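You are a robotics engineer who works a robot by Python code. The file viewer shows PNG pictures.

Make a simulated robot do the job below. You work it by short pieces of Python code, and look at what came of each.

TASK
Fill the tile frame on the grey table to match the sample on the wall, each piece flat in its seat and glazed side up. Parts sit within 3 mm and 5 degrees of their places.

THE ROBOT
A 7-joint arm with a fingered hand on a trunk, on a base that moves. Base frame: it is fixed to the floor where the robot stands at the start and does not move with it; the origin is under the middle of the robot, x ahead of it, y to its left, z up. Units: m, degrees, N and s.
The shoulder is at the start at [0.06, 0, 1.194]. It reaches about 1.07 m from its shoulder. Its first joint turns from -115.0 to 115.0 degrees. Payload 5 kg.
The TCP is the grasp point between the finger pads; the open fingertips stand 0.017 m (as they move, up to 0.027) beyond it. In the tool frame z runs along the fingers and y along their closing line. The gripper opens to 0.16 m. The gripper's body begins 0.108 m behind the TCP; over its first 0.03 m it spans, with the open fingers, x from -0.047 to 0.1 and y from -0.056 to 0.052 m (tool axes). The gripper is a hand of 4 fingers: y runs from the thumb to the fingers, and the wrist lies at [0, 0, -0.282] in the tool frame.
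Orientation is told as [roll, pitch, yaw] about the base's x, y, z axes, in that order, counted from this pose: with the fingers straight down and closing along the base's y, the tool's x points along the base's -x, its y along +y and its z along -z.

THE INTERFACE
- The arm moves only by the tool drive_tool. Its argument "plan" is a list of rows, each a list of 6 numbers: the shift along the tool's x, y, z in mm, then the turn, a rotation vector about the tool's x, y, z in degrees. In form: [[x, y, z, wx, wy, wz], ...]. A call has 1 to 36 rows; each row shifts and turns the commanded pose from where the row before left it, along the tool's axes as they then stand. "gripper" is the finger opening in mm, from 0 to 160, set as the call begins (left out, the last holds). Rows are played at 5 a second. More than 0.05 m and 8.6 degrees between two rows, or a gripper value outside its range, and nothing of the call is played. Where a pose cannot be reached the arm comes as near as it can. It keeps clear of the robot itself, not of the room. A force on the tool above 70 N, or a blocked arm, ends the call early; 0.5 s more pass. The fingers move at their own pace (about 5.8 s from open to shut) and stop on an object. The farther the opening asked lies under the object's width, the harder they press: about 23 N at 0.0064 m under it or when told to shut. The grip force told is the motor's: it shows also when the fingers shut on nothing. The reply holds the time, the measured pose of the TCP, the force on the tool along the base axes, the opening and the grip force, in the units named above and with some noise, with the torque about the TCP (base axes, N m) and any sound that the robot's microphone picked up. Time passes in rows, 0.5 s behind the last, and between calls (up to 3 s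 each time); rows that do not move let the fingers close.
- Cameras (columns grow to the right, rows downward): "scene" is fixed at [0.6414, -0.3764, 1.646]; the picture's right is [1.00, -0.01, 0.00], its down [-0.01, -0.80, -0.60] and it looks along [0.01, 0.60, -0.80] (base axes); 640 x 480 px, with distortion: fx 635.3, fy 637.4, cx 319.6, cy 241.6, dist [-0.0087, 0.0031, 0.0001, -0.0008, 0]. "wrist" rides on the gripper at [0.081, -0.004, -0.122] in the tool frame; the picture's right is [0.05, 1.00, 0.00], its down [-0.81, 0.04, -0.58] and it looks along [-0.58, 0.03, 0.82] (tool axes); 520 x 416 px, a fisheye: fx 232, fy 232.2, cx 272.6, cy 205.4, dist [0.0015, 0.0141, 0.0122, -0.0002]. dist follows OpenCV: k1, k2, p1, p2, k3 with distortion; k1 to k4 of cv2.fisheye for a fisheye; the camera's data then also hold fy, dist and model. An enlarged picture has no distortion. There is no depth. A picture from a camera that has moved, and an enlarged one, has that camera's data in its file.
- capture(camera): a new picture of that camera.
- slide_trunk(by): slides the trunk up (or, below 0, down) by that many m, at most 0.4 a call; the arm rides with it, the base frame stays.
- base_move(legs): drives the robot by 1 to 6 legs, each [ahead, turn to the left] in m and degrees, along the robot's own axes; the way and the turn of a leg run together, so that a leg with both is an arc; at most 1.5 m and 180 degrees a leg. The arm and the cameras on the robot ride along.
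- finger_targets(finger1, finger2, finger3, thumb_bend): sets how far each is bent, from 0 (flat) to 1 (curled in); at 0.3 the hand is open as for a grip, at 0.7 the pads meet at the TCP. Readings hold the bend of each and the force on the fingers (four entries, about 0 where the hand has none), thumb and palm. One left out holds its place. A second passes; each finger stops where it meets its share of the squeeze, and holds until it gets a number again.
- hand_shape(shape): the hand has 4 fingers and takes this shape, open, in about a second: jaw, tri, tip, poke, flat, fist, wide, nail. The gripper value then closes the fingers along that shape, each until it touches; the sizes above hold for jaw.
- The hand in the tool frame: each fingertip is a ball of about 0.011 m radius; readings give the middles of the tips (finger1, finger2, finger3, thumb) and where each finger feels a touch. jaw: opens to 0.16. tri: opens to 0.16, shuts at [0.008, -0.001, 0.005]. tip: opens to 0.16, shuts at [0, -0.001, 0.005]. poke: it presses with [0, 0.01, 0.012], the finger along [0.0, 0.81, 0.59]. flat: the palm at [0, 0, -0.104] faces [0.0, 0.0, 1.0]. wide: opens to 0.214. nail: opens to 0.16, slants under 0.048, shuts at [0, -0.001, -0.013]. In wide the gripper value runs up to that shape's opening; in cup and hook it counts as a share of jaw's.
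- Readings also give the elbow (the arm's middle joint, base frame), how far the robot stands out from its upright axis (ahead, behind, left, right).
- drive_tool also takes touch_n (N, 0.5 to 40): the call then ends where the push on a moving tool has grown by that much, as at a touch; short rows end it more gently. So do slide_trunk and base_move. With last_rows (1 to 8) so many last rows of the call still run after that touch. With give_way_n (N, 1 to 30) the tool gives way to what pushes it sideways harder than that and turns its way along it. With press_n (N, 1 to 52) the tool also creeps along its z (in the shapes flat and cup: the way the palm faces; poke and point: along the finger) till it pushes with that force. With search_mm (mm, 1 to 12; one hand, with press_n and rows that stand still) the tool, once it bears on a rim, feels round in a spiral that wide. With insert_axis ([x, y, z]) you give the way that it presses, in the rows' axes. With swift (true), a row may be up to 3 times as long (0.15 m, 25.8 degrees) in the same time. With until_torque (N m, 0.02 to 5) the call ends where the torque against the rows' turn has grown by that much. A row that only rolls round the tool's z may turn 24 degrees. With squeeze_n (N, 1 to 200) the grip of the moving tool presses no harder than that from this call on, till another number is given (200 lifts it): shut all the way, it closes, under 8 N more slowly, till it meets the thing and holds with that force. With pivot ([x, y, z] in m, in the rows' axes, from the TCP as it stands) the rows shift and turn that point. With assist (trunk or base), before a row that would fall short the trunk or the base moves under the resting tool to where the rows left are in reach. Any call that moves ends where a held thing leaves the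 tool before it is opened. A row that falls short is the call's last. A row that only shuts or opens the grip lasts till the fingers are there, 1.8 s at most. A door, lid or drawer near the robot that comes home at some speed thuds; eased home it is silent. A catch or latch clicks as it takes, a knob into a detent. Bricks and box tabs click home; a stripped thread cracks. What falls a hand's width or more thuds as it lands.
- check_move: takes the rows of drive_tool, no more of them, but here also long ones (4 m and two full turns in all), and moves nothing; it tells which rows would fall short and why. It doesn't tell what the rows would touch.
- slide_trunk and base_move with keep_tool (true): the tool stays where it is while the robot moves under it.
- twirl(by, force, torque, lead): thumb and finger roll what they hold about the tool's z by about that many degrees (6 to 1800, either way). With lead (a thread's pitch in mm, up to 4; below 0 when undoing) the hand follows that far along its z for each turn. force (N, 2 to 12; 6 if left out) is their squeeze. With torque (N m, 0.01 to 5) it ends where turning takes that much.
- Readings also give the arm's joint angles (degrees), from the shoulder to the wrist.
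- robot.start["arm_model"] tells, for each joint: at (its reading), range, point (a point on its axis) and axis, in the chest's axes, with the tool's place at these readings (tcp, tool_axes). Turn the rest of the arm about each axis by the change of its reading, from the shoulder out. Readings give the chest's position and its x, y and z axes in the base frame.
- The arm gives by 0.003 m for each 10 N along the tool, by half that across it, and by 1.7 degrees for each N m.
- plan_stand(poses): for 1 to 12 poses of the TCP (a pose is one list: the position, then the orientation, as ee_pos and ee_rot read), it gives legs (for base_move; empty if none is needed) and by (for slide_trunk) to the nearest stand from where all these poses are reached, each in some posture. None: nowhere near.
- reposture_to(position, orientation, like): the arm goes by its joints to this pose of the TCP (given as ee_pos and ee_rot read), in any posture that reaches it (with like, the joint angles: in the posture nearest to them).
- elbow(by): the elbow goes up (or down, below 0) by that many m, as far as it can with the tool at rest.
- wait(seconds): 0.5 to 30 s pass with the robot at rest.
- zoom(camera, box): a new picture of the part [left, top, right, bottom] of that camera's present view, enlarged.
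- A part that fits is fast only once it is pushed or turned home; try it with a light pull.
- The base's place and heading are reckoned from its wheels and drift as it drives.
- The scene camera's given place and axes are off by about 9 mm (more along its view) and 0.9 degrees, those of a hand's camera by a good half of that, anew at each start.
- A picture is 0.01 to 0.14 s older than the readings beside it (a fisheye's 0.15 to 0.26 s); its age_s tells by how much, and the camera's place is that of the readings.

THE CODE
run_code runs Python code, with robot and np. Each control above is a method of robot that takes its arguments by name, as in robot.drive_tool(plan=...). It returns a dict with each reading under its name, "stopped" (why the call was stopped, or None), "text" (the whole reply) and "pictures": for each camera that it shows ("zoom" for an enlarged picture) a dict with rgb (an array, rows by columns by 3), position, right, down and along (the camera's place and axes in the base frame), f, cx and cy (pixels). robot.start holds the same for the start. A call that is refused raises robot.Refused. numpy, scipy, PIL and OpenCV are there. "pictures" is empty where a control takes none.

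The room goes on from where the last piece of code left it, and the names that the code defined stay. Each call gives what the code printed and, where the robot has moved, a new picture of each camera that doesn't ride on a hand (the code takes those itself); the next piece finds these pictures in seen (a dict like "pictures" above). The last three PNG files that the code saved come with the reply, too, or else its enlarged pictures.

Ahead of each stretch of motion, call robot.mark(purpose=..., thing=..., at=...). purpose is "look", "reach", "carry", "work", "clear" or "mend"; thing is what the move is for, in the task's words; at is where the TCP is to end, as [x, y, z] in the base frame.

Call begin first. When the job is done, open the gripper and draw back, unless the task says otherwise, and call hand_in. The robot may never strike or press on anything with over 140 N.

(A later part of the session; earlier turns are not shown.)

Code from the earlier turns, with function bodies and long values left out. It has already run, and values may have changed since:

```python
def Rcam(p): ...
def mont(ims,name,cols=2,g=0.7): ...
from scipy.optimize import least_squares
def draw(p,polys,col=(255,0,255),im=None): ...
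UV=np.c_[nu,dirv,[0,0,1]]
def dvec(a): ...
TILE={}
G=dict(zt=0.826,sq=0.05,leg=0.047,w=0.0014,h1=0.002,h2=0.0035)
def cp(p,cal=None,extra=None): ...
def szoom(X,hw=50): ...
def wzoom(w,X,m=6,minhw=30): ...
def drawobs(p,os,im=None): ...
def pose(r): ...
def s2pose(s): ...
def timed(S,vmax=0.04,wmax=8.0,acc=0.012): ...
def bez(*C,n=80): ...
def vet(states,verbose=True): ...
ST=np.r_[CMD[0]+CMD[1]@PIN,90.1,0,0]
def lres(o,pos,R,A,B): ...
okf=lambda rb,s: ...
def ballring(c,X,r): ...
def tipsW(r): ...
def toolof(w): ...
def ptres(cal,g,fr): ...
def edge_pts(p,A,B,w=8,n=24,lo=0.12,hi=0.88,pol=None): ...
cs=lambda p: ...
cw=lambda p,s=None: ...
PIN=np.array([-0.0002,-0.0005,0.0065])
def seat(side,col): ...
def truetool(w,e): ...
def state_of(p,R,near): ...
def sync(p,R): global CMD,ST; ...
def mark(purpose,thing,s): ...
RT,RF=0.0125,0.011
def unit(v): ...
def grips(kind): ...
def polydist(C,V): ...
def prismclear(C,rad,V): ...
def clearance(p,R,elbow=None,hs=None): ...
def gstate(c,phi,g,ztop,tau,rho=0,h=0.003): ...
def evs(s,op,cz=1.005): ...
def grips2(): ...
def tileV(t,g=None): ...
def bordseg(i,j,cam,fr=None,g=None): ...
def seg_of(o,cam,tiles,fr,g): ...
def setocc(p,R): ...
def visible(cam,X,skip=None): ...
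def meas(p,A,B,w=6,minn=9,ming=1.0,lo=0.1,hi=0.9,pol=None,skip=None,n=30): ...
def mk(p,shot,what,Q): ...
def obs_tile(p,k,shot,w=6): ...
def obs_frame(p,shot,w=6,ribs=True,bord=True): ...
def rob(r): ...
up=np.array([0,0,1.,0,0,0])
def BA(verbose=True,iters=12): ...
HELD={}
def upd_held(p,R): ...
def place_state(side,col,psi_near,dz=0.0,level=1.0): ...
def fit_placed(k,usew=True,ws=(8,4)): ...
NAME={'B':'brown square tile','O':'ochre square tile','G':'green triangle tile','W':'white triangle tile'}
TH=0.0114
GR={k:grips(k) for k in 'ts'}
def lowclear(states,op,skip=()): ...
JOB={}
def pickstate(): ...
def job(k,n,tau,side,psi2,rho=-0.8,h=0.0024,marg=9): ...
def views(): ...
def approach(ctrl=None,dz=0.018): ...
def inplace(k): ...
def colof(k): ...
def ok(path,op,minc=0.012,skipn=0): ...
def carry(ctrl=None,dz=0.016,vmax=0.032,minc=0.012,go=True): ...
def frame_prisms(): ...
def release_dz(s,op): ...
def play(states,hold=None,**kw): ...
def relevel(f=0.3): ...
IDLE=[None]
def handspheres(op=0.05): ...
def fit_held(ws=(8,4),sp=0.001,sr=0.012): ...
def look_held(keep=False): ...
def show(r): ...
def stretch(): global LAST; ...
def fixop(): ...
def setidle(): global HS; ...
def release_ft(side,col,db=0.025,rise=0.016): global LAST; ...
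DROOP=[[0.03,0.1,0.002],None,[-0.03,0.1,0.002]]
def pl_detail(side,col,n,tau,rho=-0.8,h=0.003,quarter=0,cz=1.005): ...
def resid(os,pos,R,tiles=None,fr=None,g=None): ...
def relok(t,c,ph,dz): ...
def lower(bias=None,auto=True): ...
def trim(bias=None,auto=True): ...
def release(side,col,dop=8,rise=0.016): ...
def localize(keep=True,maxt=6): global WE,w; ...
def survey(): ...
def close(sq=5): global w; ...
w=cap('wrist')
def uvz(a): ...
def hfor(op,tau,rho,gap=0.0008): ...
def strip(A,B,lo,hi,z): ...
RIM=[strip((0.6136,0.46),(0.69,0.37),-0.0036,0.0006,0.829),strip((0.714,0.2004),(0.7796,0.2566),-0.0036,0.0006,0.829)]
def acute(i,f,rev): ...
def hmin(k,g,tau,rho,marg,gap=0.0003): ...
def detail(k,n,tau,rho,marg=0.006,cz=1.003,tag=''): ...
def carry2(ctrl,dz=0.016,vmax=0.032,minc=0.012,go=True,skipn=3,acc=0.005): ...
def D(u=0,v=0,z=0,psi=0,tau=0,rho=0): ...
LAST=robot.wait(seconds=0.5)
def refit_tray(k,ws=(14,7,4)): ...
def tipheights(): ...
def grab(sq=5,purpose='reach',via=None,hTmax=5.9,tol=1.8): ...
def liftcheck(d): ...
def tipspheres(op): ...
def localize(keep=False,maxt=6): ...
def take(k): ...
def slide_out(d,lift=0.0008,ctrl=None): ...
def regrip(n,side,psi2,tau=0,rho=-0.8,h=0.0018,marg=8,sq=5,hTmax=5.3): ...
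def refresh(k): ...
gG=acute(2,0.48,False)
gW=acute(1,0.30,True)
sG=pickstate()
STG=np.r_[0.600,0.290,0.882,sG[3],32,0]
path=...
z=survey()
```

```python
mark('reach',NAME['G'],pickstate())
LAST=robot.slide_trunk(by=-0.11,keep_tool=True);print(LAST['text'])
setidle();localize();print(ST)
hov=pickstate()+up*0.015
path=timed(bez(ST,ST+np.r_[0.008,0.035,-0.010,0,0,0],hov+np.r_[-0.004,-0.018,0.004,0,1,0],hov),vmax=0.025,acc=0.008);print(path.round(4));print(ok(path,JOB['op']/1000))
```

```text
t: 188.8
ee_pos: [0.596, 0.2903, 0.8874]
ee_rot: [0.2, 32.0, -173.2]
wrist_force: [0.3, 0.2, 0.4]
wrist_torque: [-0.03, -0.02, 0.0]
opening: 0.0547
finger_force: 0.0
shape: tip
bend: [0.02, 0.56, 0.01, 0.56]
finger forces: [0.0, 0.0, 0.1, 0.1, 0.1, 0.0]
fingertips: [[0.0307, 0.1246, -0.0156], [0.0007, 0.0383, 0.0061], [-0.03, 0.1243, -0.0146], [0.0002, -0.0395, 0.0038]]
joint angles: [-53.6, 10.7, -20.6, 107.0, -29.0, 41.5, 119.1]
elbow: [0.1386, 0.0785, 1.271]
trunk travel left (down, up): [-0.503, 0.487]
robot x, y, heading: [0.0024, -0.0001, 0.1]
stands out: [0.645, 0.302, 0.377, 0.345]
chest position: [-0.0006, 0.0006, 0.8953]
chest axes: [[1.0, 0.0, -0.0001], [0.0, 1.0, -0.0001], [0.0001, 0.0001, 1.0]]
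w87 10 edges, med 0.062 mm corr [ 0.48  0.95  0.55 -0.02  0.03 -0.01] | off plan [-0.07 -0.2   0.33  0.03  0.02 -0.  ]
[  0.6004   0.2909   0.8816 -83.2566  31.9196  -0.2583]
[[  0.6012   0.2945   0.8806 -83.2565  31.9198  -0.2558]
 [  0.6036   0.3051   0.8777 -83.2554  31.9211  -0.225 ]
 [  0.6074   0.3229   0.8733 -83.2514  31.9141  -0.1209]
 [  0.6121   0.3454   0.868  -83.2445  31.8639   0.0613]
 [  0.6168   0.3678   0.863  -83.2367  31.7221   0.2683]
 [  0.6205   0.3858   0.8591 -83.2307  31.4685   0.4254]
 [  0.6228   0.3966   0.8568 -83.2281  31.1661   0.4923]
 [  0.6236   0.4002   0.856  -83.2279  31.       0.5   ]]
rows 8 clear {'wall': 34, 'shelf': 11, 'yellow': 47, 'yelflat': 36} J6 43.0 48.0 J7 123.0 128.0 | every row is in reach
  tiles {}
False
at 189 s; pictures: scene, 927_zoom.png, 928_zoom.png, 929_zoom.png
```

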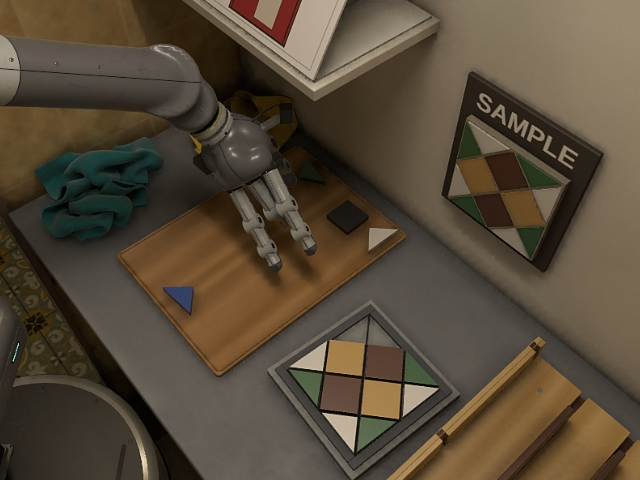

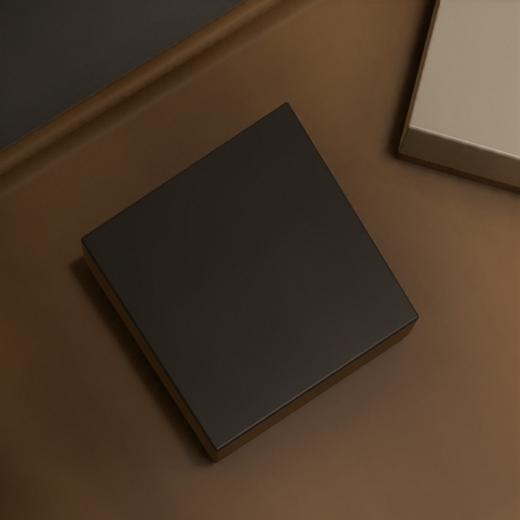

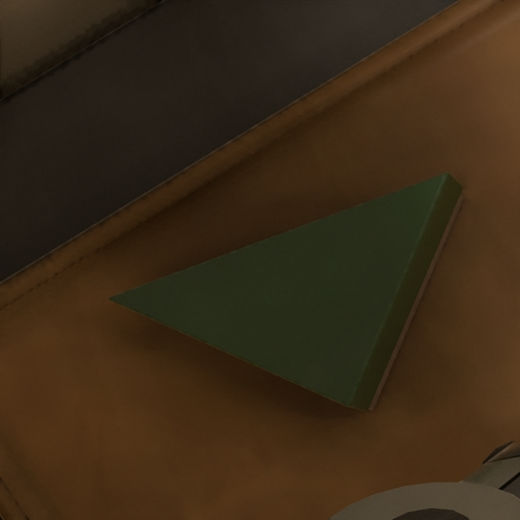

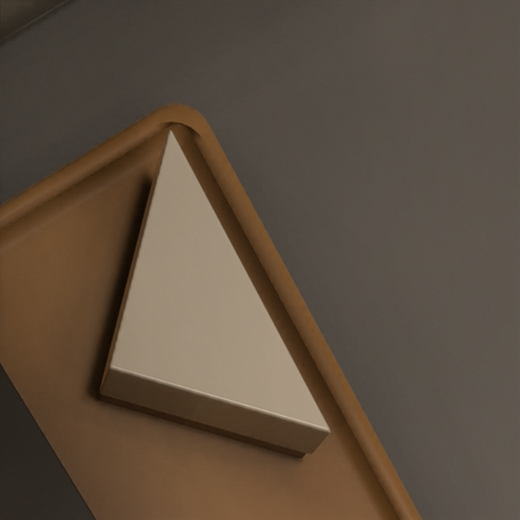

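```python
JOB.update(tau=32,h=0.0041)
hov=pickstate()+up*0.015+D(tau=2)
path=timed(bez(ST,ST+np.r_[0.008,0.035,-0.010,0,1,0],hov+np.r_[-0.004,-0.018,0.004,0,1,0],hov),vmax=0.025,acc=0.008)
if ok(path,JOB['op']/1000,0.016):
    mark('reach',NAME['G'],pickstate());play(path,gripper=JOB['op']);setidle();refresh('G4');mont(views(),'o.png');print(ST,pickstate())
```

```text
rows 8 clear {'wall': 34, 'shelf': 21, 'yellow': 45, 'yelflat': 36} J6 43.0 44.0 J7 123.0 134.0 | every row is in reach
  tiles {}
t 190.8 stop None pos [0.62, 0.4004, 0.8615] rot [-0.5, 34.1, -173.6] F [-0.8, -0.3, 0.2] open 0.0547 ff 0.1 [0.0, 0.0, 0.0, 0.0, 0.0, 0.1]
  tips [0.0007, 0.0383, 0.0061] [0.0002, -0.0395, 0.0038] q [-58.3, 23.7, -19.4, 94.3, -30.3, 41.9, 128.1] elbow [0.1707, 0.1557, 1.2353] chest 0.8952
   ['mean force: [-0.34, 0.04, -0.2]', "joints allow a turn about the tool's z of: [120.0, -320.0]"]
  bend [0.02, 0.56, 0.01, 0.56]
  err mm [-0.2  1.2 -0. ] deg [-0.07 -0.11 -0.09]
w88 7 edges, med 0.056 mm corr [ 1.66 -0.38  0.34  0.01  0.02  0.02] | off plan [ 1.45 -0.45  0.1  -0.07  0.11 -0.28]
G4 moved [-0.56 -0.22] 0.09 [0, 3]
w89 10 edges, med 0.066 mm corr [ 1.65 -0.37  0.4   0.02  0.03  0.02] | off plan [ 0.01 -0.01 -0.06 -0.    0.01 -0.01]
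[  0.6251   0.3997   0.8561 -83.301   34.1207   0.2092] [  0.623    0.4      0.841  -83.1389  32.       0.5   ]
at 191 s; pictures: scene, o2.png, o.png
```

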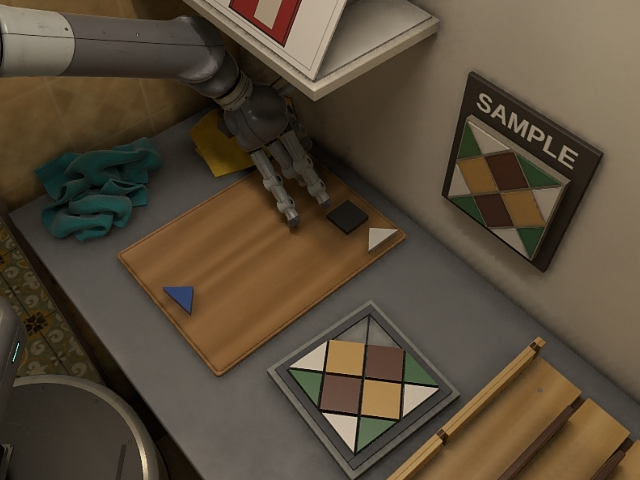

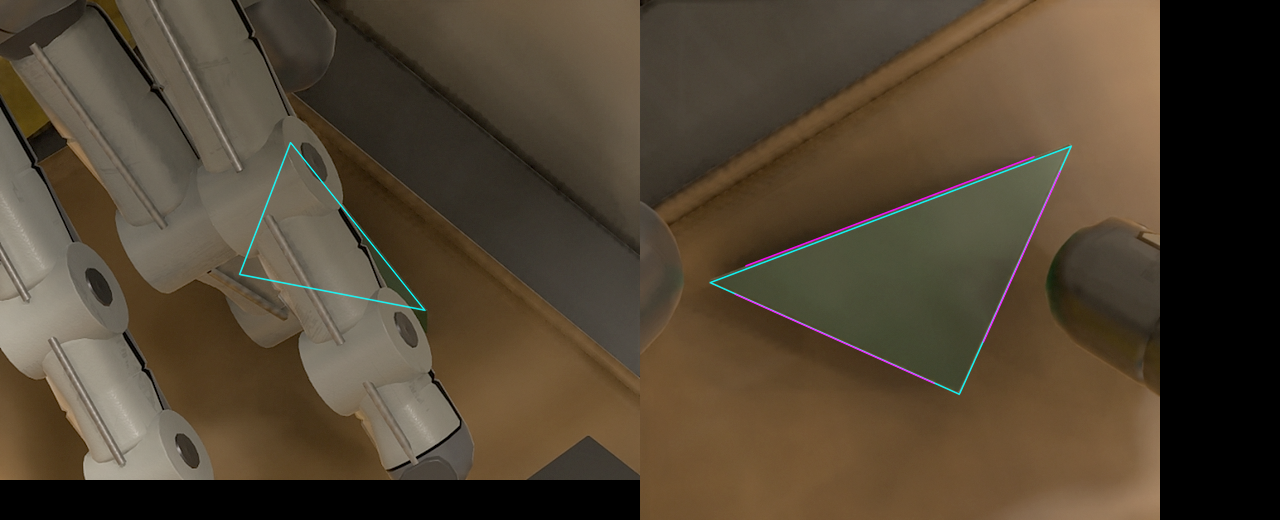

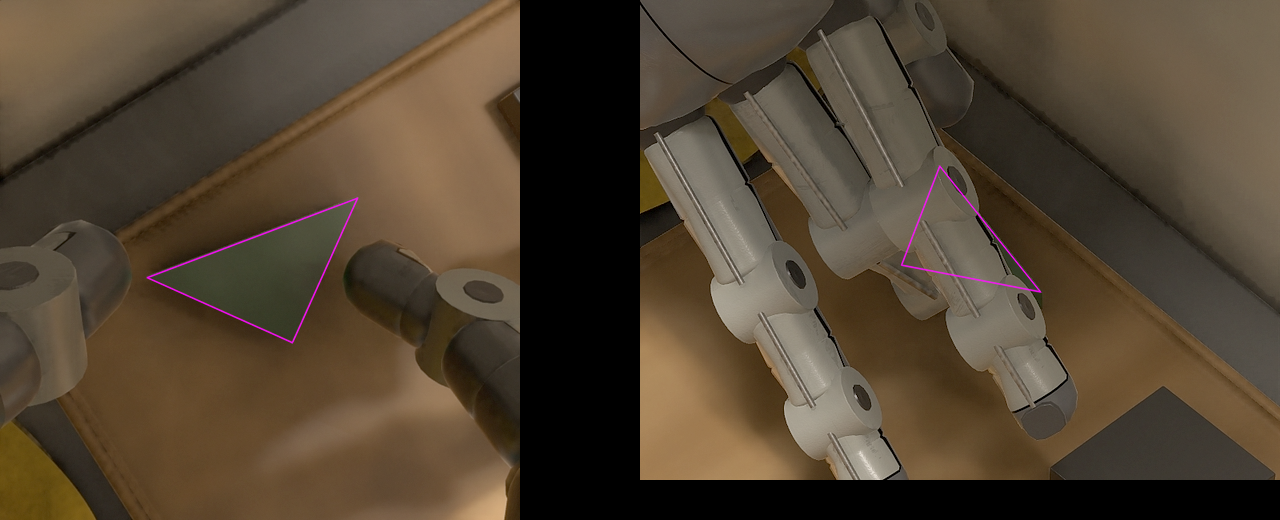

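```python
print(PIN,RT,RF)
s=pickstate()
for off in(0,0.001,0.002):
  for rho in(0,0.5):
    for h in(0.003,0.0035,0.0041):
        s2=s.copy();s2[:3]+=dvec(s[3])*off;s2[2]=G['zt']+h;s2[5]=rho;p,R=s2pose(s2);hs=tipspheres(0.0547);C=p+hs[:,:3]@R.T;T=hs[:,1]<0
        print('off',off,'rho',rho,'h',h,'rim %.1f'%(min(prismclear(C,hs[:,3],V) for V in RIM)*1000),'floor F %.1f T %.1f'%tuple(((C[m,2]-hs[m,3]).min()-(G['zt']-TH))*1000 for m in(~T,T)),'tile F %.1f T %.1f'%tuple(prismclear(C[m],hs[m,3],tileV(TILE['G4']))*1000 for m in(~T,T)),'hF,hT',[round(((p+R@np.array(LAST['fingertips'][i]))[2]-G['zt'])*1000,1) for i in(1,3)])
zz=wzoom(w,tileV(TILE['G4']),m=40);mont([draw(cp(zz,None,WE),[np.array([RIM[0][0]*.62+RIM[0][1]*.38,RIM[0][0]*.45+RIM[0][1]*.55,RIM[0][3]*.45+RIM[0][2]*.55,RIM[0][3]*.62+RIM[0][2]*.38])])],'o.png')
```

```text
[-0.0002 -0.0005  0.0065] 0.0125 0.011
off 0 rho 0 h 0.003 rim -0.5 floor F 0.6 T -0.1 tile F 2.3 T 2.1 hF,hT [np.float64(3.8), np.float64(5.5)]
off 0 rho 0 h 0.0035 rim 0.0 floor F 1.1 T 0.4 tile F 2.4 T 2.3 hF,hT [np.float64(4.3), np.float64(6.0)]
off 0 rho 0 h 0.0041 rim 0.6 floor F 1.7 T 1.0 tile F 2.6 T 2.5 hF,hT [np.float64(4.9), np.float64(6.6)]
off 0 rho 0.5 h 0.003 rim -0.1 floor F 0.2 T 0.3 tile F 2.2 T 2.2 hF,hT [np.float64(3.5), np.float64(5.8)]
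off 0 rho 0.5 h 0.0035 rim 0.4 floor F 0.7 T 0.8 tile F 2.3 T 2.4 hF,hT [np.float64(4.0), np.float64(6.3)]
off 0 rho 0.5 h 0.0041 rim 0.8 floor F 1.3 T 1.4 tile F 2.5 T 2.6 hF,hT [np.float64(4.6), np.float64(6.9)]
off 0.001 rho 0 h 0.003 rim 0.0 floor F 0.6 T -0.1 tile F 3.2 T 1.2 hF,hT [np.float64(3.8), np.float64(5.5)]
off 0.001 rho 0 h 0.0035 rim 0.2 floor F 1.1 T 0.4 tile F 3.3 T 1.3 hF,hT [np.float64(4.3), np.float64(6.0)]
off 0.001 rho 0 h 0.0041 rim 0.7 floor F 1.7 T 1.0 tile F 3.5 T 1.6 hF,hT [np.float64(4.9), np.float64(6.6)]
off 0.001 rho 0.5 h 0.003 rim 0.1 floor F 0.2 T 0.3 tile F 3.1 T 1.3 hF,hT [np.float64(3.5), np.float64(5.8)]
off 0.001 rho 0.5 h 0.0035 rim 0.5 floor F 0.7 T 0.8 tile F 3.2 T 1.5 hF,hT [np.float64(4.0), np.float64(6.3)]
off 0.001 rho 0.5 h 0.0041 rim 1.1 floor F 1.3 T 1.4 tile F 3.4 T 1.7 hF,hT [np.float64(4.6), np.float64(6.9)]
off 0.002 rho 0 h 0.003 rim 0.5 floor F 0.6 T -0.1 tile F 4.1 T 0.2 hF,hT [np.float64(3.8), np.float64(5.5)]
off 0.002 rho 0 h 0.0035 rim 0.7 floor F 1.1 T 0.4 tile F 4.2 T 0.4 hF,hT [np.float64(4.3), np.float64(6.0)]
off 0.002 rho 0 h 0.0041 rim 1.0 floor F 1.7 T 1.0 tile F 4.4 T 0.7 hF,hT [np.float64(4.9), np.float64(6.6)]
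off 0.002 rho 0.5 h 0.003 rim 0.6 floor F 0.2 T 0.3 tile F 4.0 T 0.3 hF,hT [np.float64(3.5), np.float64(5.8)]
off 0.002 rho 0.5 h 0.0035 rim 0.8 floor F 0.7 T 0.8 tile F 4.1 T 0.5 hF,hT [np.float64(4.0), np.float64(6.3)]
off 0.002 rho 0.5 h 0.0041 rim 1.3 floor F 1.3 T 1.4 tile F 4.3 T 0.8 hF,hT [np.float64(4.6), np.float64(6.9)]
at 191 s; pictures: o.png
```

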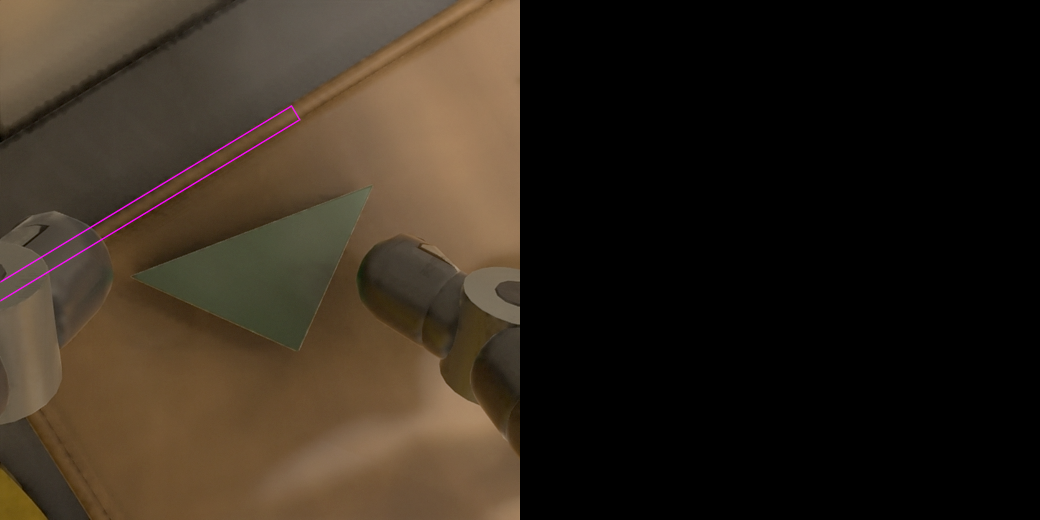

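```python
g=dict(gG);g['P']=gG['P']+dvec(gG['off'])*0.0008;JOB.update(g=g,rho=0,h=0.0028)
s=pickstate();print(vet([ST,(ST+s)/2,s]))
r=grab(3,hTmax=6.7);print(r,LAST['finger forces'],LAST['fingertips'])
```

```text
rows 3 clear {'wall': 33, 'shelf': 21, 'yellow': 39, 'yelflat': 27} J6 45.0 45.0 J7 132.0 134.0 | every row is in reach
({'wall': np.float64(0.033028939127402936), 'shelf': np.float64(0.020891786849040778), 'sample': np.float64(0.15667168441315554), 'rack': np.float64(0.35100864244440505), 'teal': np.float64(0.0973260719172622), 'yellow': np.float64(0.03895495459617345), 'lwall': np.float64(0.1336861774765955), 'yelflat': np.float64(0.02659666889904492)}, 'every row is in reach')
t 192.9 stop stopped in row 8: the force on the tool changed by as much as was asked; the commanded pose now lies on the row's line, as far along as the tool got pos [0.6185, 0.3987, 0.846] rot [-0.2, 32.0, -173.0] F [0.9, -0.2, -0.4] open 0.0549 ff 0.0 [0.1, 0.5, 0.1, 0.1, 0.2, 0.0]
  tips [0.0007, 0.0383, 0.0061] [0.0002, -0.0395, 0.0038] q [-56.6, 24.8, -17.9, 94.0, -28.2, 42.5, 125.5] elbow [0.178, 0.1555, 1.2302] chest 0.8952
   ['touch: [-, [-0.0064, 0.0382, 0.0181], -, -]', "joints allow a turn about the tool's z of: [120.0, -320.0]", "stopped in row 8: the force on the tool changed by as much as was asked; the commanded pose now lies on the row's line, as far along as the tool got"]
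  bend [0.02, 0.56, 0.01, 0.56]
  err mm [0. 0. 0.] deg [0. 0. 0.]
w90 10 edges, med 0.029 mm corr [ 0.78  0.58 -0.03  0.    0.02 -0.06] | off plan [ 0.54  0.13 -0.15  0.37  0.02  0.08]
  at grasp, off [-0.9  0.6  0.5] hF,hT [np.float64(4.1), np.float64(5.9)]
  tile check 3 edges, max 0.62 mm
t 194.0 stop None pos [0.6185, 0.3987, 0.846] rot [-0.3, 32.0, -173.0] F [-0.2, 0.7, 0.2] open 0.0464 ff 3.2 [0.0, 2.6, 0.1, 0.0, 3.2, 0.0]
  tips [-0.0002, 0.0327, 0.0058] [0.0001, -0.0359, 0.0035] q [-56.6, 24.8, -17.9, 94.1, -28.1, 42.4, 125.5] elbow [0.178, 0.1555, 1.2302] chest 0.8952
   ['mean force: [0.22, 0.28, 0.6]', 'touch: [-, [0.0022, 0.025, 0.0093], -, [-0.0012, -0.0285, 0.0113]]', "joints allow a turn about the tool's z of: [120.0, -320.0]"]
  bend [0.08, 0.59, 0.07, 0.58]
  err mm [-0.5 -0.1  0.2] deg [ 0.17  0.04 -0.07]
held G4 edges 3 1 res 0.14 moved in hand mm [ 0.63  0.29 -0.05] deg [ 0.12  0.03 -0.27] | c [0.6281 0.3913 0.8373] phi 30.1 tilt 0.1
  hF,hT [np.float64(3.9), np.float64(6.2)]
True [0.0, 2.6, 0.1, 0.0, 3.2, 0.0] [[0.0306, 0.1164, -0.0083], [-0.0002, 0.0327, 0.0058], [-0.0301, 0.1188, -0.0101], [0.0001, -0.0359, 0.0035]]
at 194 s; pictures: scene, o1.png
```

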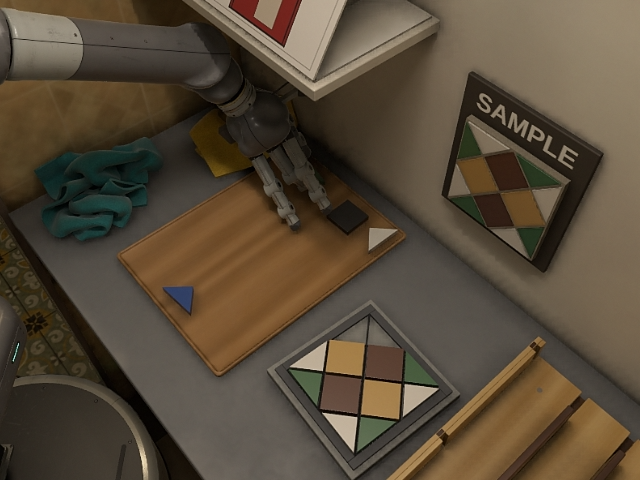

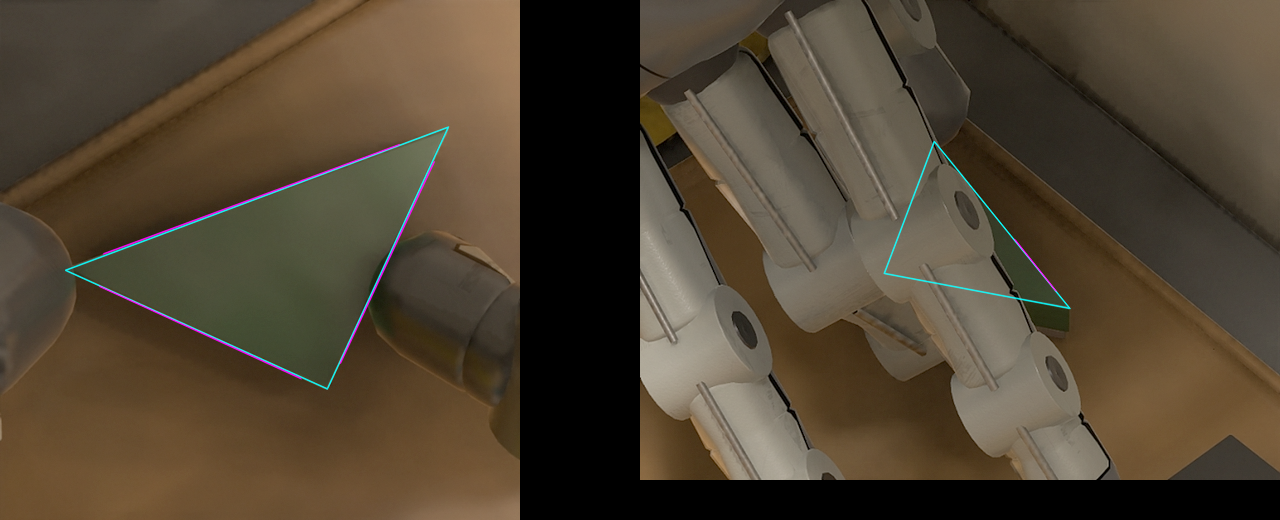

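```python
idle0=IDLE[0]
for xy in[(0.50,0.22),(0.51,0.21),(0.52,0.20),(0.53,0.19),(0.54,0.17),(0.49,0.24),(0.51,0.22),(0.55,0.15)]:
    s=np.r_[xy,G['zt']+0.002,-85,0,-0.8];IDLE[0]=DROOP
    q,e,ob,cl,C,rad=evs(s,0.055,0.895);l1=lowclear([s],0.055);IDLE[0]=None;l2=lowclear([s],0.055)
    q2=evs(np.r_[xy,ST[2:]],0.047,0.895)[0]
    print(xy,(s[:3]@UV)[:2].round(3),ob,round(cl*1000),q.round(),q2.round(),l1,l2)
IDLE[0]=idle0;print(ST,tileV(TILE['BL']))
```

```text
(0.5, 0.22) [ 0.523 -0.159] shelf 34 [-30.  13.  -3. 103. -21.  76.  90.] [-38.  -4.  -3. 130. -40.  33. 133.] {} {}
(0.51, 0.21) [ 0.524 -0.173] shelf 33 [-28.  13.  -3. 103. -21.  76.  89.] [-36.  -4.  -3. 130. -38.  32. 130.] {} {}
(0.52, 0.2) [ 0.525 -0.187] shelf 32 [-26.  14.  -3. 102. -21.  76.  87.] [-33.  -4.  -3. 129. -35.  31. 127.] {} {}
(0.53, 0.19) [ 0.526 -0.201] shelf 31 [-25.  15.  -3. 101. -22.  77.  85.] [-31.  -3.  -3. 129. -33.  30. 124.] {} {}
(0.54, 0.17) [ 0.52  -0.223] shelf 36 [-22.  15.  -3. 100. -22.  77.  83.] [-28.  -3.  -3. 129. -29.  29. 118.] {} {}
(0.49, 0.24) [ 0.528 -0.137] shelf 29 [-32.  13.  -3. 103. -21.  76.  93.] [-41.  -4.  -3. 130. -42.  35. 138.] {} {}
(0.51, 0.22) [ 0.53  -0.165] shelf 28 [-29.  14.  -3. 102. -21.  76.  90.] [-37.  -3.  -3. 129. -39.  33. 132.] {} {}
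(0.55, 0.15) [ 0.515 -0.244] shelf 41 [-20.  15.  -3. 100. -22.  77.  80.] [-24.  -3.  -3. 129. -25.  28. 111.] {} {}
[  0.6223   0.3998   0.8403 -82.784   32.0152   0.1618] [[0.451  0.1555 0.8369]
 [0.4044 0.1545 0.8369]
 [0.4519 0.1089 0.8369]]
at 194 s; pictures: none, as the robot has not moved
```

```python
d=np.r_[0.515-ST[0],0.218-ST[1],0,0,0,0]
print(lowclear(bez(ST,ST+d,n=30),LAST['opening']))
r=slide_out(d,lift=0.0006);print(r,ST,tipheights(),LAST['finger forces'],LAST['opening'])
```

```text
{}
rows 17 clear {'wall': 40, 'shelf': 28, 'teal': 64, 'yellow': 40, 'yelflat': 29} J6 32.0 45.0 J7 131.0 134.0 | every row is in reach
{}
t 198.3 stop None pos [0.5111, 0.2168, 0.8467] rot [0.3, 31.9, -172.4] F [1.0, 0.7, 2.0] open 0.0461 ff 2.5 [0.1, 2.3, 2.4, 0.0, 2.2, 0.0]
  tips [-0.0002, 0.0327, 0.0058] [0.0001, -0.0359, 0.0035] q [-57.4, -3.1, -23.4, 128.7, -41.2, 33.5, 133.2] elbow [0.0835, 0.0049, 1.2849] chest 0.8952
   ['mean force: [0.9, 1.36, 3.17]', 'touch: [-, [0.0022, 0.0251, 0.0103], [-0.0344, 0.1108, 0.0036], [0.0004, -0.0259, 0.0097]]', "joints allow a turn about the tool's z of: [40.0, -310.0]"]
  bend [0.14, 0.59, 0.13, 0.58]
  err mm [-0.7 -0.3  0.2] deg [-0.43  0.06  0.23]
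NO LANDMARKS
w91 0 edges, med 9.000 mm corr [ 0.78  0.58 -0.03  0.    0.02 -0.06] | off plan [-0.44 -0.74  0.54  0.27 -0.05 -0.52]
held G4 edges 3 3 res 0.11 moved in hand mm [-0.53 -0.54  0.23] deg [-0.12 -0.03  0.25] | c [0.52   0.2093 0.838 ] phi 30.1 tilt 0.5
True [  0.5146   0.2173   0.8415 -82.5098  31.9638  -0.3615] [np.float64(5.3), np.float64(7.0)] [0.1, 2.3, 2.4, 0.0, 2.2, 0.0] 0.045799999999999993
at 198 s; pictures: scene, o.png
```

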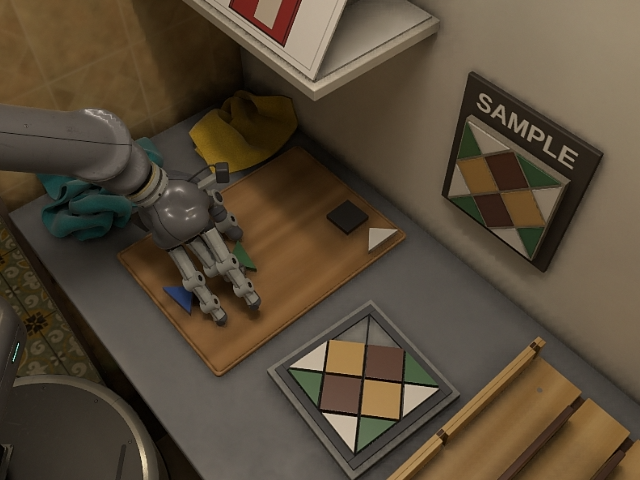

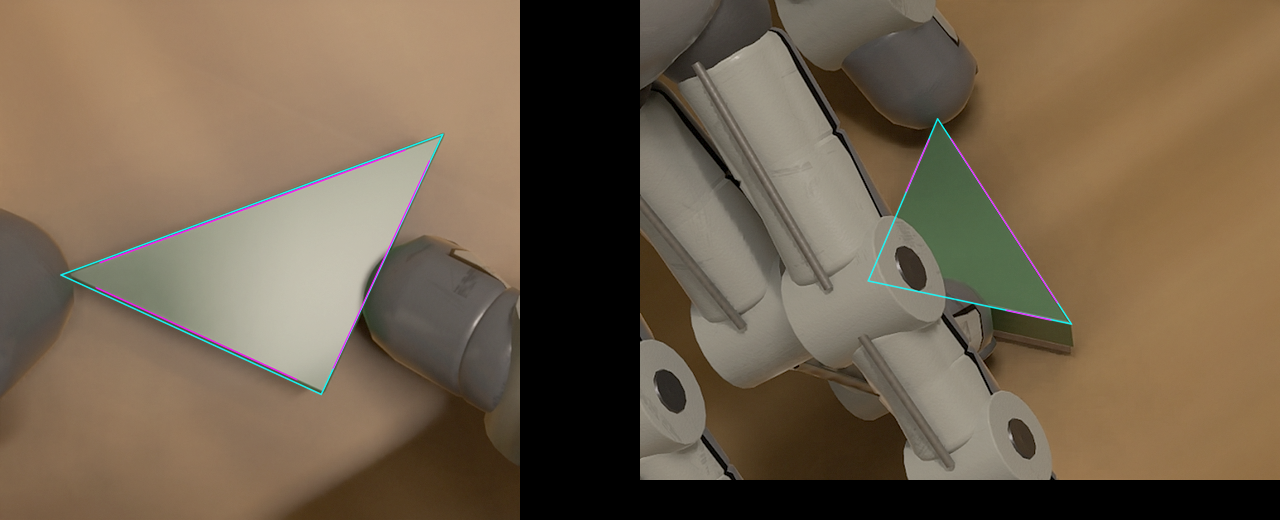

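```python
def refit_scene(k,ws=(8,5,3),keepit=True):
    t=TILE[k];z=szoom(t['c'],hw=45);cc=cp(z);c0=t['c'].copy();p0=t['phi'];x=np.zeros(3)
    def st(x): t['c']=c0+[x[0],x[1],0];t['phi']=p0+np.degrees(x[2])
    for ww in ws:
        o=obs_tile(z,k,'h',ww)
        if not o: break
        def f(x): st(x);return np.r_[rob(resid(o,cc['position'],Rcam(cc))/(.00005*ww)),x/[.005,.005,.2]]
        x=least_squares(f,x,x_scale=1e-3).x;st(x)
    print(k,'scene: moved',(x[:2]*1000).round(2),np.degrees(x[2]).round(2),len(o));im=drawobs(z,o,draw(cc,[tileV(t)],(0,255,255)))
    if not keepit: st(np.zeros(3))
    return im
t=TILE['G4'];TILE['G4']=dict(kind='t',c=np.r_[t['c'][:2],G['zt']],phi=t['phi']);HELD.clear()
ims=[refit_scene('G4')]+[refit_scene(k,keepit=False) for k in('BL','K','W4')];localize();print(ST,tipheights());mont(ims,'o.png')
```

```text
G4 scene: moved [-0.16  0.94] -0.01 3
BL scene: moved [ 0.22 -0.12] -0.52 3
K scene: moved [-0.12  0.04] -0.05 4
W4 scene: moved [ 0.03 -0.04] -0.01 3
w92 3 edges, med 0.101 mm corr [-0.56  0.81 -1.18 -0.01 -0.01 -0.  ] | off plan [-0.45  1.4   1.11 -0.06 -0.01  0.03]
[  0.5141   0.2187   0.8426 -82.5711  31.951   -0.3336] [np.float64(6.4), np.float64(8.1)]
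at 198 s; pictures: o.png
```

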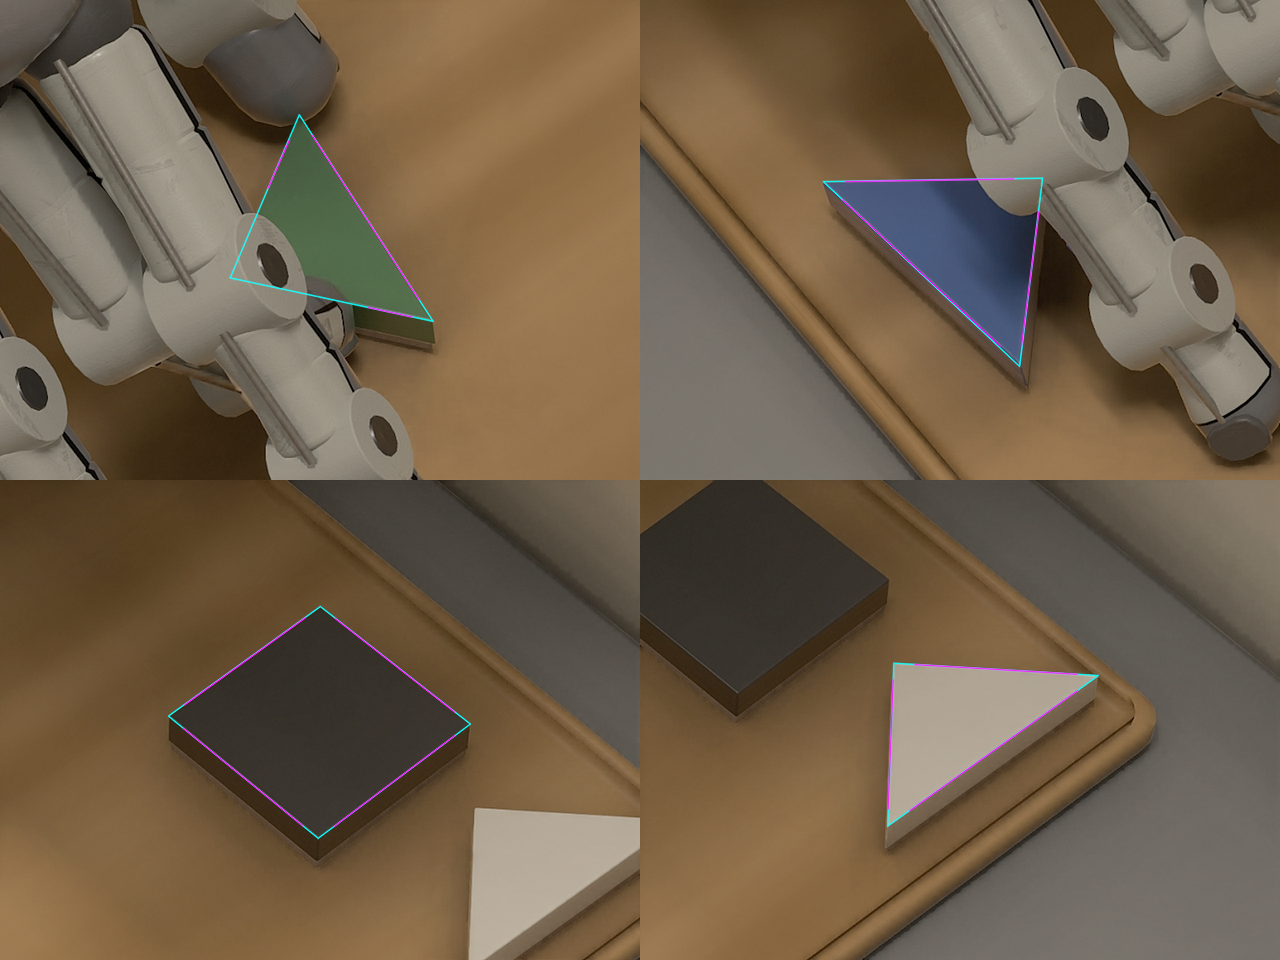

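```python
r=regrip('a2','left',12,h=0.0025,marg=8);print(r,ST,tipheights(),LAST['finger forces'],LAST['opening'])
```

```text
pick [  0.5142   0.219    0.8394 -85.3721   0.      -0.8   ] op 56.4 clear {'G4': np.float64(3.1)}
rows 11 clear {'shelf': 25} J6 33.0 77.0 J7 90.0 131.0 | every row is in reach
t 201.6 stop None pos [0.5126, 0.2184, 0.8445] rot [0.3, -0.2, -175.6] F [0.4, 0.5, 2.8] open 0.0558 ff 0.1 [0.0, 1.9, 0.0, 0.1, 0.5, 0.0]
  tips [0.0, 0.0376, 0.0057] [0.0, -0.0404, 0.0038] q [-47.9, 15.6, -26.1, 101.4, -14.2, 76.5, 83.5] elbow [0.1654, 0.0882, 1.2599] chest 0.8952
   ['mean force: [-0.55, -0.04, 2.53]', 'touch: [-, [0.0017, 0.0377, 0.0194], -, [0.0027, -0.0448, 0.0179]]', "joints allow a turn about the tool's z of: [190.0, -260.0]"]
  bend [0.02, 0.56, 0.02, 0.56]
  err mm [-1.8 -0.2 -1.4] deg [ 0.48  0.24 -0.23]
w93 3 edges, med 0.029 mm corr [-0.17  0.16 -0.03 -0.01 -0.   -0.  ] | off plan [ 1.84 -0.24 -1.47 -0.05 -0.09  0.62]
G4 moved [ 1.16 -0.41] 0.16 [0, 3]
w94 6 edges, med 0.031 mm corr [-0.26  0.14 -0.07 -0.01  0.01 -0.02] | off plan [ 0.02  0.07  0.03  0.01 -0.   -0.  ]
  at grasp, off [ 0.7  0.3 -1.4] [-0.2 -0.1  0.6] hF,hT [np.float64(2.0), np.float64(3.6)]
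t 202.9 stop None pos [0.5126, 0.2184, 0.8445] rot [0.0, -0.1, -175.6] F [0.2, 0.9, 1.7] open 0.0463 ff 5.0 [0.0, 4.7, 0.0, 0.0, 6.2, 0.0]
  tips [-0.0002, 0.0327, 0.0057] [0.0005, -0.0363, 0.0037] q [-47.8, 15.5, -26.1, 101.5, -13.9, 76.3, 83.4] elbow [0.1651, 0.093, 1.2592] chest 0.8952
   ['mean force: [0.19, 0.15, 2.52]', 'touch: [-, [0.0015, 0.0264, 0.0079], -, [0.0004, -0.0308, 0.0103]]', "joints allow a turn about the tool's z of: [190.0, -260.0]"]
  bend [0.11, 0.59, 0.11, 0.58]
  err mm [-3.7 -0.   0. ] deg [ 0.18  0.02 -0.19]
held G4 edges 3 0 res 0.08 moved in hand mm [-1.44 -0.47 -0.28] deg [ 0.02 -0.1  -0.58] | c [0.5195 0.2102 0.8372] phi 30.9 tilt 0.1
True [  0.5145   0.2197   0.8384 -85.4455  -0.0865   0.1197] [np.float64(2.2), np.float64(4.3)] [0.0, 4.7, 0.0, 0.0, 6.2, 0.0] 0.046200000000000005
at 203 s; pictures: scene, o1.png
```

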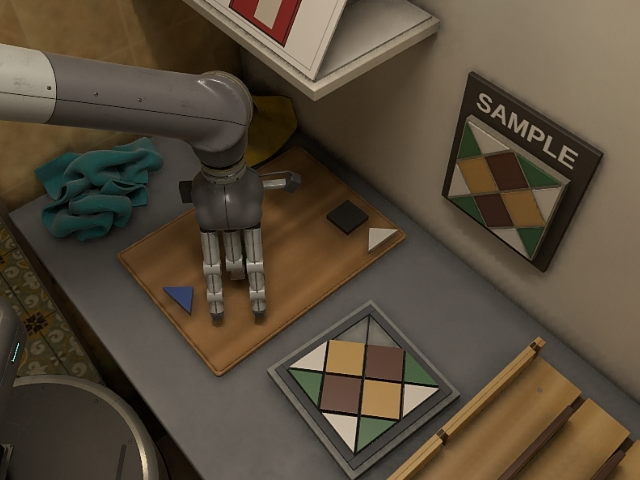

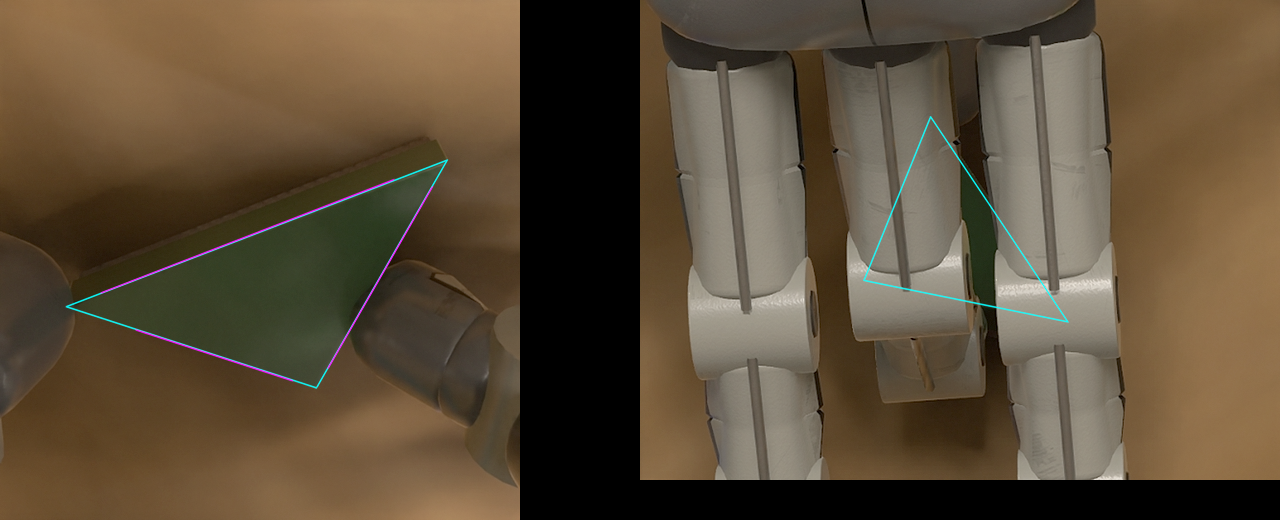

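```python
IDLE[0]=DROOP
r=carry2(lambda hov:[ST+D(z=.035),ST+D(-.03,-.04,.05),hov+D(-.06,0.02,.025),hov+D(z=.02)],dz=0.022,acc=0.006,minc=0.018);print(r,LAST['opening'],LAST['finger forces'])
```

```text
hover [ 0.6842  0.0667  0.8701 10.4616  0.0091  0.0971]
[[ -0.1  -0.1   2.8 -85.4  -0.1   0.1]
 [ -1.2  -2.   10.8 -85.2  -0.1   0.1]
 [ -4.6 -10.2  21.4 -83.1  -0.1   0.1]
 [ -8.6 -24.8  29.9 -78.3  -0.1   0.1]
 [-11.7 -41.2  35.6 -72.   -0.1   0.1]
 [-13.8 -59.2  39.9 -64.6  -0.1   0.1]]
rows 19 clear {'shelf': 22} J6 77.0 94.0 J7 -33.0 89.0 | every row is in reach
  tiles {}
t 207.3 stop None pos [0.6832, 0.0657, 0.8742] rot [-0.1, -0.3, -79.9] F [0.1, -0.3, -1.1] open 0.046 ff 5.0 [0.0, 4.2, 0.0, 0.0, 4.3, 0.1]
  tips [-0.0002, 0.0327, 0.0057] [0.0005, -0.0363, 0.0037] q [-16.7, 32.2, -16.6, 71.3, -19.1, 92.9, -37.1] elbow [0.2912, 0.0581, 1.2035] chest 0.8951
   ['mean force: [0.05, -0.17, -0.89]', 'touch: [-, [0.0028, 0.0249, 0.0062], -, [0.0, -0.0247, 0.0067]]', "joints allow a turn about the tool's z of: [290.0, -150.0]"]
  bend [0.22, 0.59, 0.22, 0.58]
  err mm [-1.5 -1.2 -2.4] deg [-0.3  -0.05 -0.36]
w95 58 edges, med 0.076 mm corr [ 0.59  0.27  1.34 -0.07  0.02  0.02] | off plan [-0.43 -0.75 -0.35 -0.32 -0.35  0.04]
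held G4 edges 3 2 res 0.08 moved in hand mm [ 0.03 -0.3   0.06] deg [-0.08  0.01 -0.  ] | c [0.6925 0.0718 0.8685] phi 126.5 tilt 0.3
seat (array([0.6932, 0.0726, 0.8355]), np.float64(126.76715640850847))
True 0.046200000000000005 [0.0, 4.2, 0.0, 0.0, 4.3, 0.1]
at 207 s; pictures: scene, o.png
```

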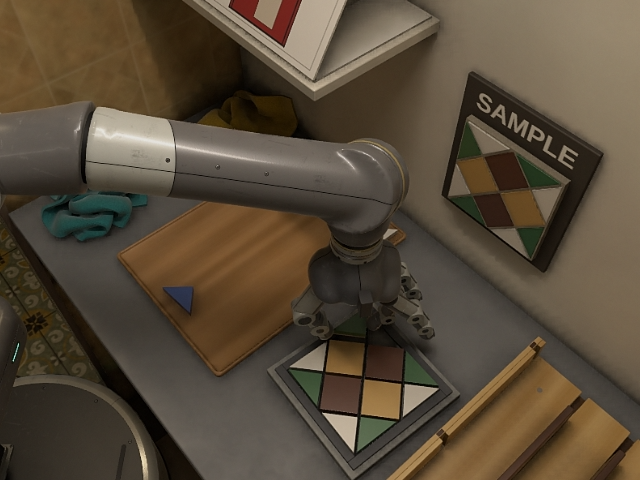

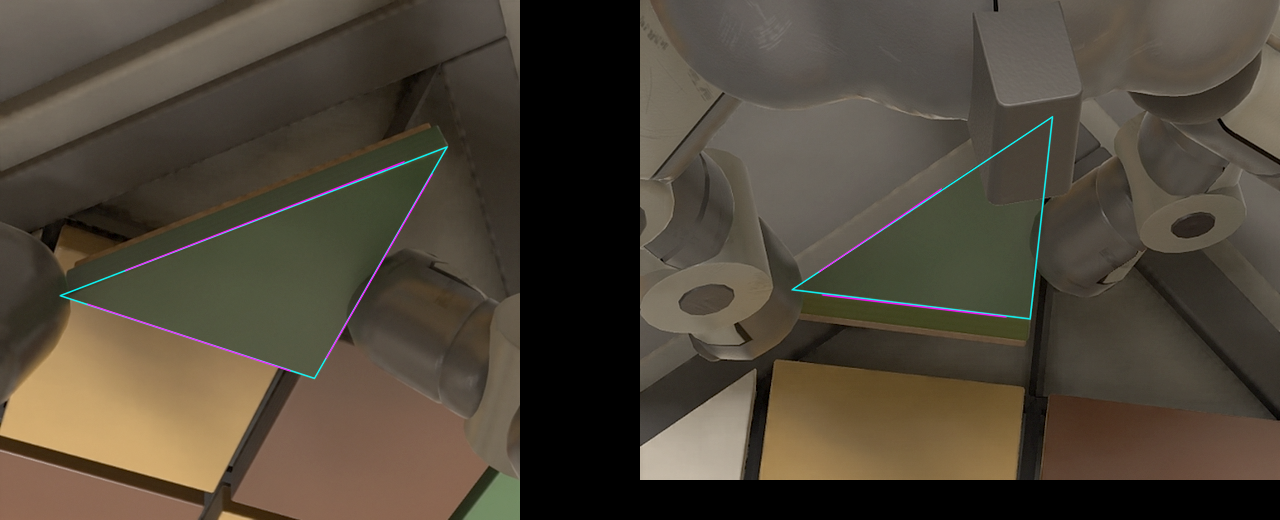

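```python
lower()
```

```text
release dz 11.2 mm
t 208.7 stop None pos [0.6845, 0.0654, 0.8656] rot [-0.1, -0.2, -79.4] F [1.3, 0.0, 0.2] open 0.046 ff 5.2 [0.0, 4.3, 0.0, 0.0, 5.0, 0.0]
  tips [-0.0002, 0.0327, 0.0057] [0.0005, -0.0363, 0.0037] q [-16.5, 32.6, -16.4, 72.1, -18.5, 91.5, -37.0] elbow [0.2933, 0.0581, 1.1996] chest 0.8951
   ['mean force: [0.34, 0.41, 0.11]', 'touch: [-, [0.0029, 0.0248, 0.0058], -, [-0.0007, -0.0269, 0.008]]', "joints allow a turn about the tool's z of: [290.0, -150.0]"]
  bend [0.22, 0.59, 0.22, 0.58]
  err mm [-0.9 -1.1 -0.3] deg [-0.18 -0.11  0.14]
w96 58 edges, med 0.072 mm corr [0.6  0.13 1.26 0.03 0.01 0.02] | off plan [ 0.25 -0.32  0.32  0.16 -0.41 -0.07]
held G4 edges 3 2 res 0.06 moved in hand mm [ 0.19  0.02 -0.05] deg [ 0.01 -0.09 -0.09] | c [0.6938 0.072  0.8586] phi 127.0 tilt 0.5
  from seat centre [ 0.58 -0.6   0.35] turn 0.25 toward edges [-0.68  0.61  0.76]
t 210.9 stop None pos [0.684, 0.066, 0.8831] rot [-0.1, -0.2, -79.4] F [-0.2, -0.6, -0.2] open 0.0535 ff 0.2 [0.1, 0.0, 0.1, 0.1, 0.0, 0.0]
  tips [-0.0002, 0.0365, 0.0061] [-0.0004, -0.0406, 0.0044] q [-16.5, 32.2, -16.4, 70.2, -19.8, 94.3, -38.1] elbow [0.2929, 0.0557, 1.2036] chest 0.8951
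   ['mean force: [0.02, 0.1, -0.35]', "joints allow a turn about the tool's z of: [290.0, -150.0]"]
  bend [0.01, 0.57, 0.01, 0.57]
  err mm [-1.6 -0.2  0.9] deg [ 0.2   0.04 -0.02]
w97 61 edges, med 0.097 mm corr [ 0.41  0.39  0.16  0.02  0.07 -0.02] | off plan [-0.12  0.2   0.91 -0.04  0.02 -0.01]
seated G4 ('left', 'G') edges [3, 3] off mm [-0.4  -0.2  -0.06] turn -0.8 tilt 0.1
at 211 s; pictures: scene, o.png
```

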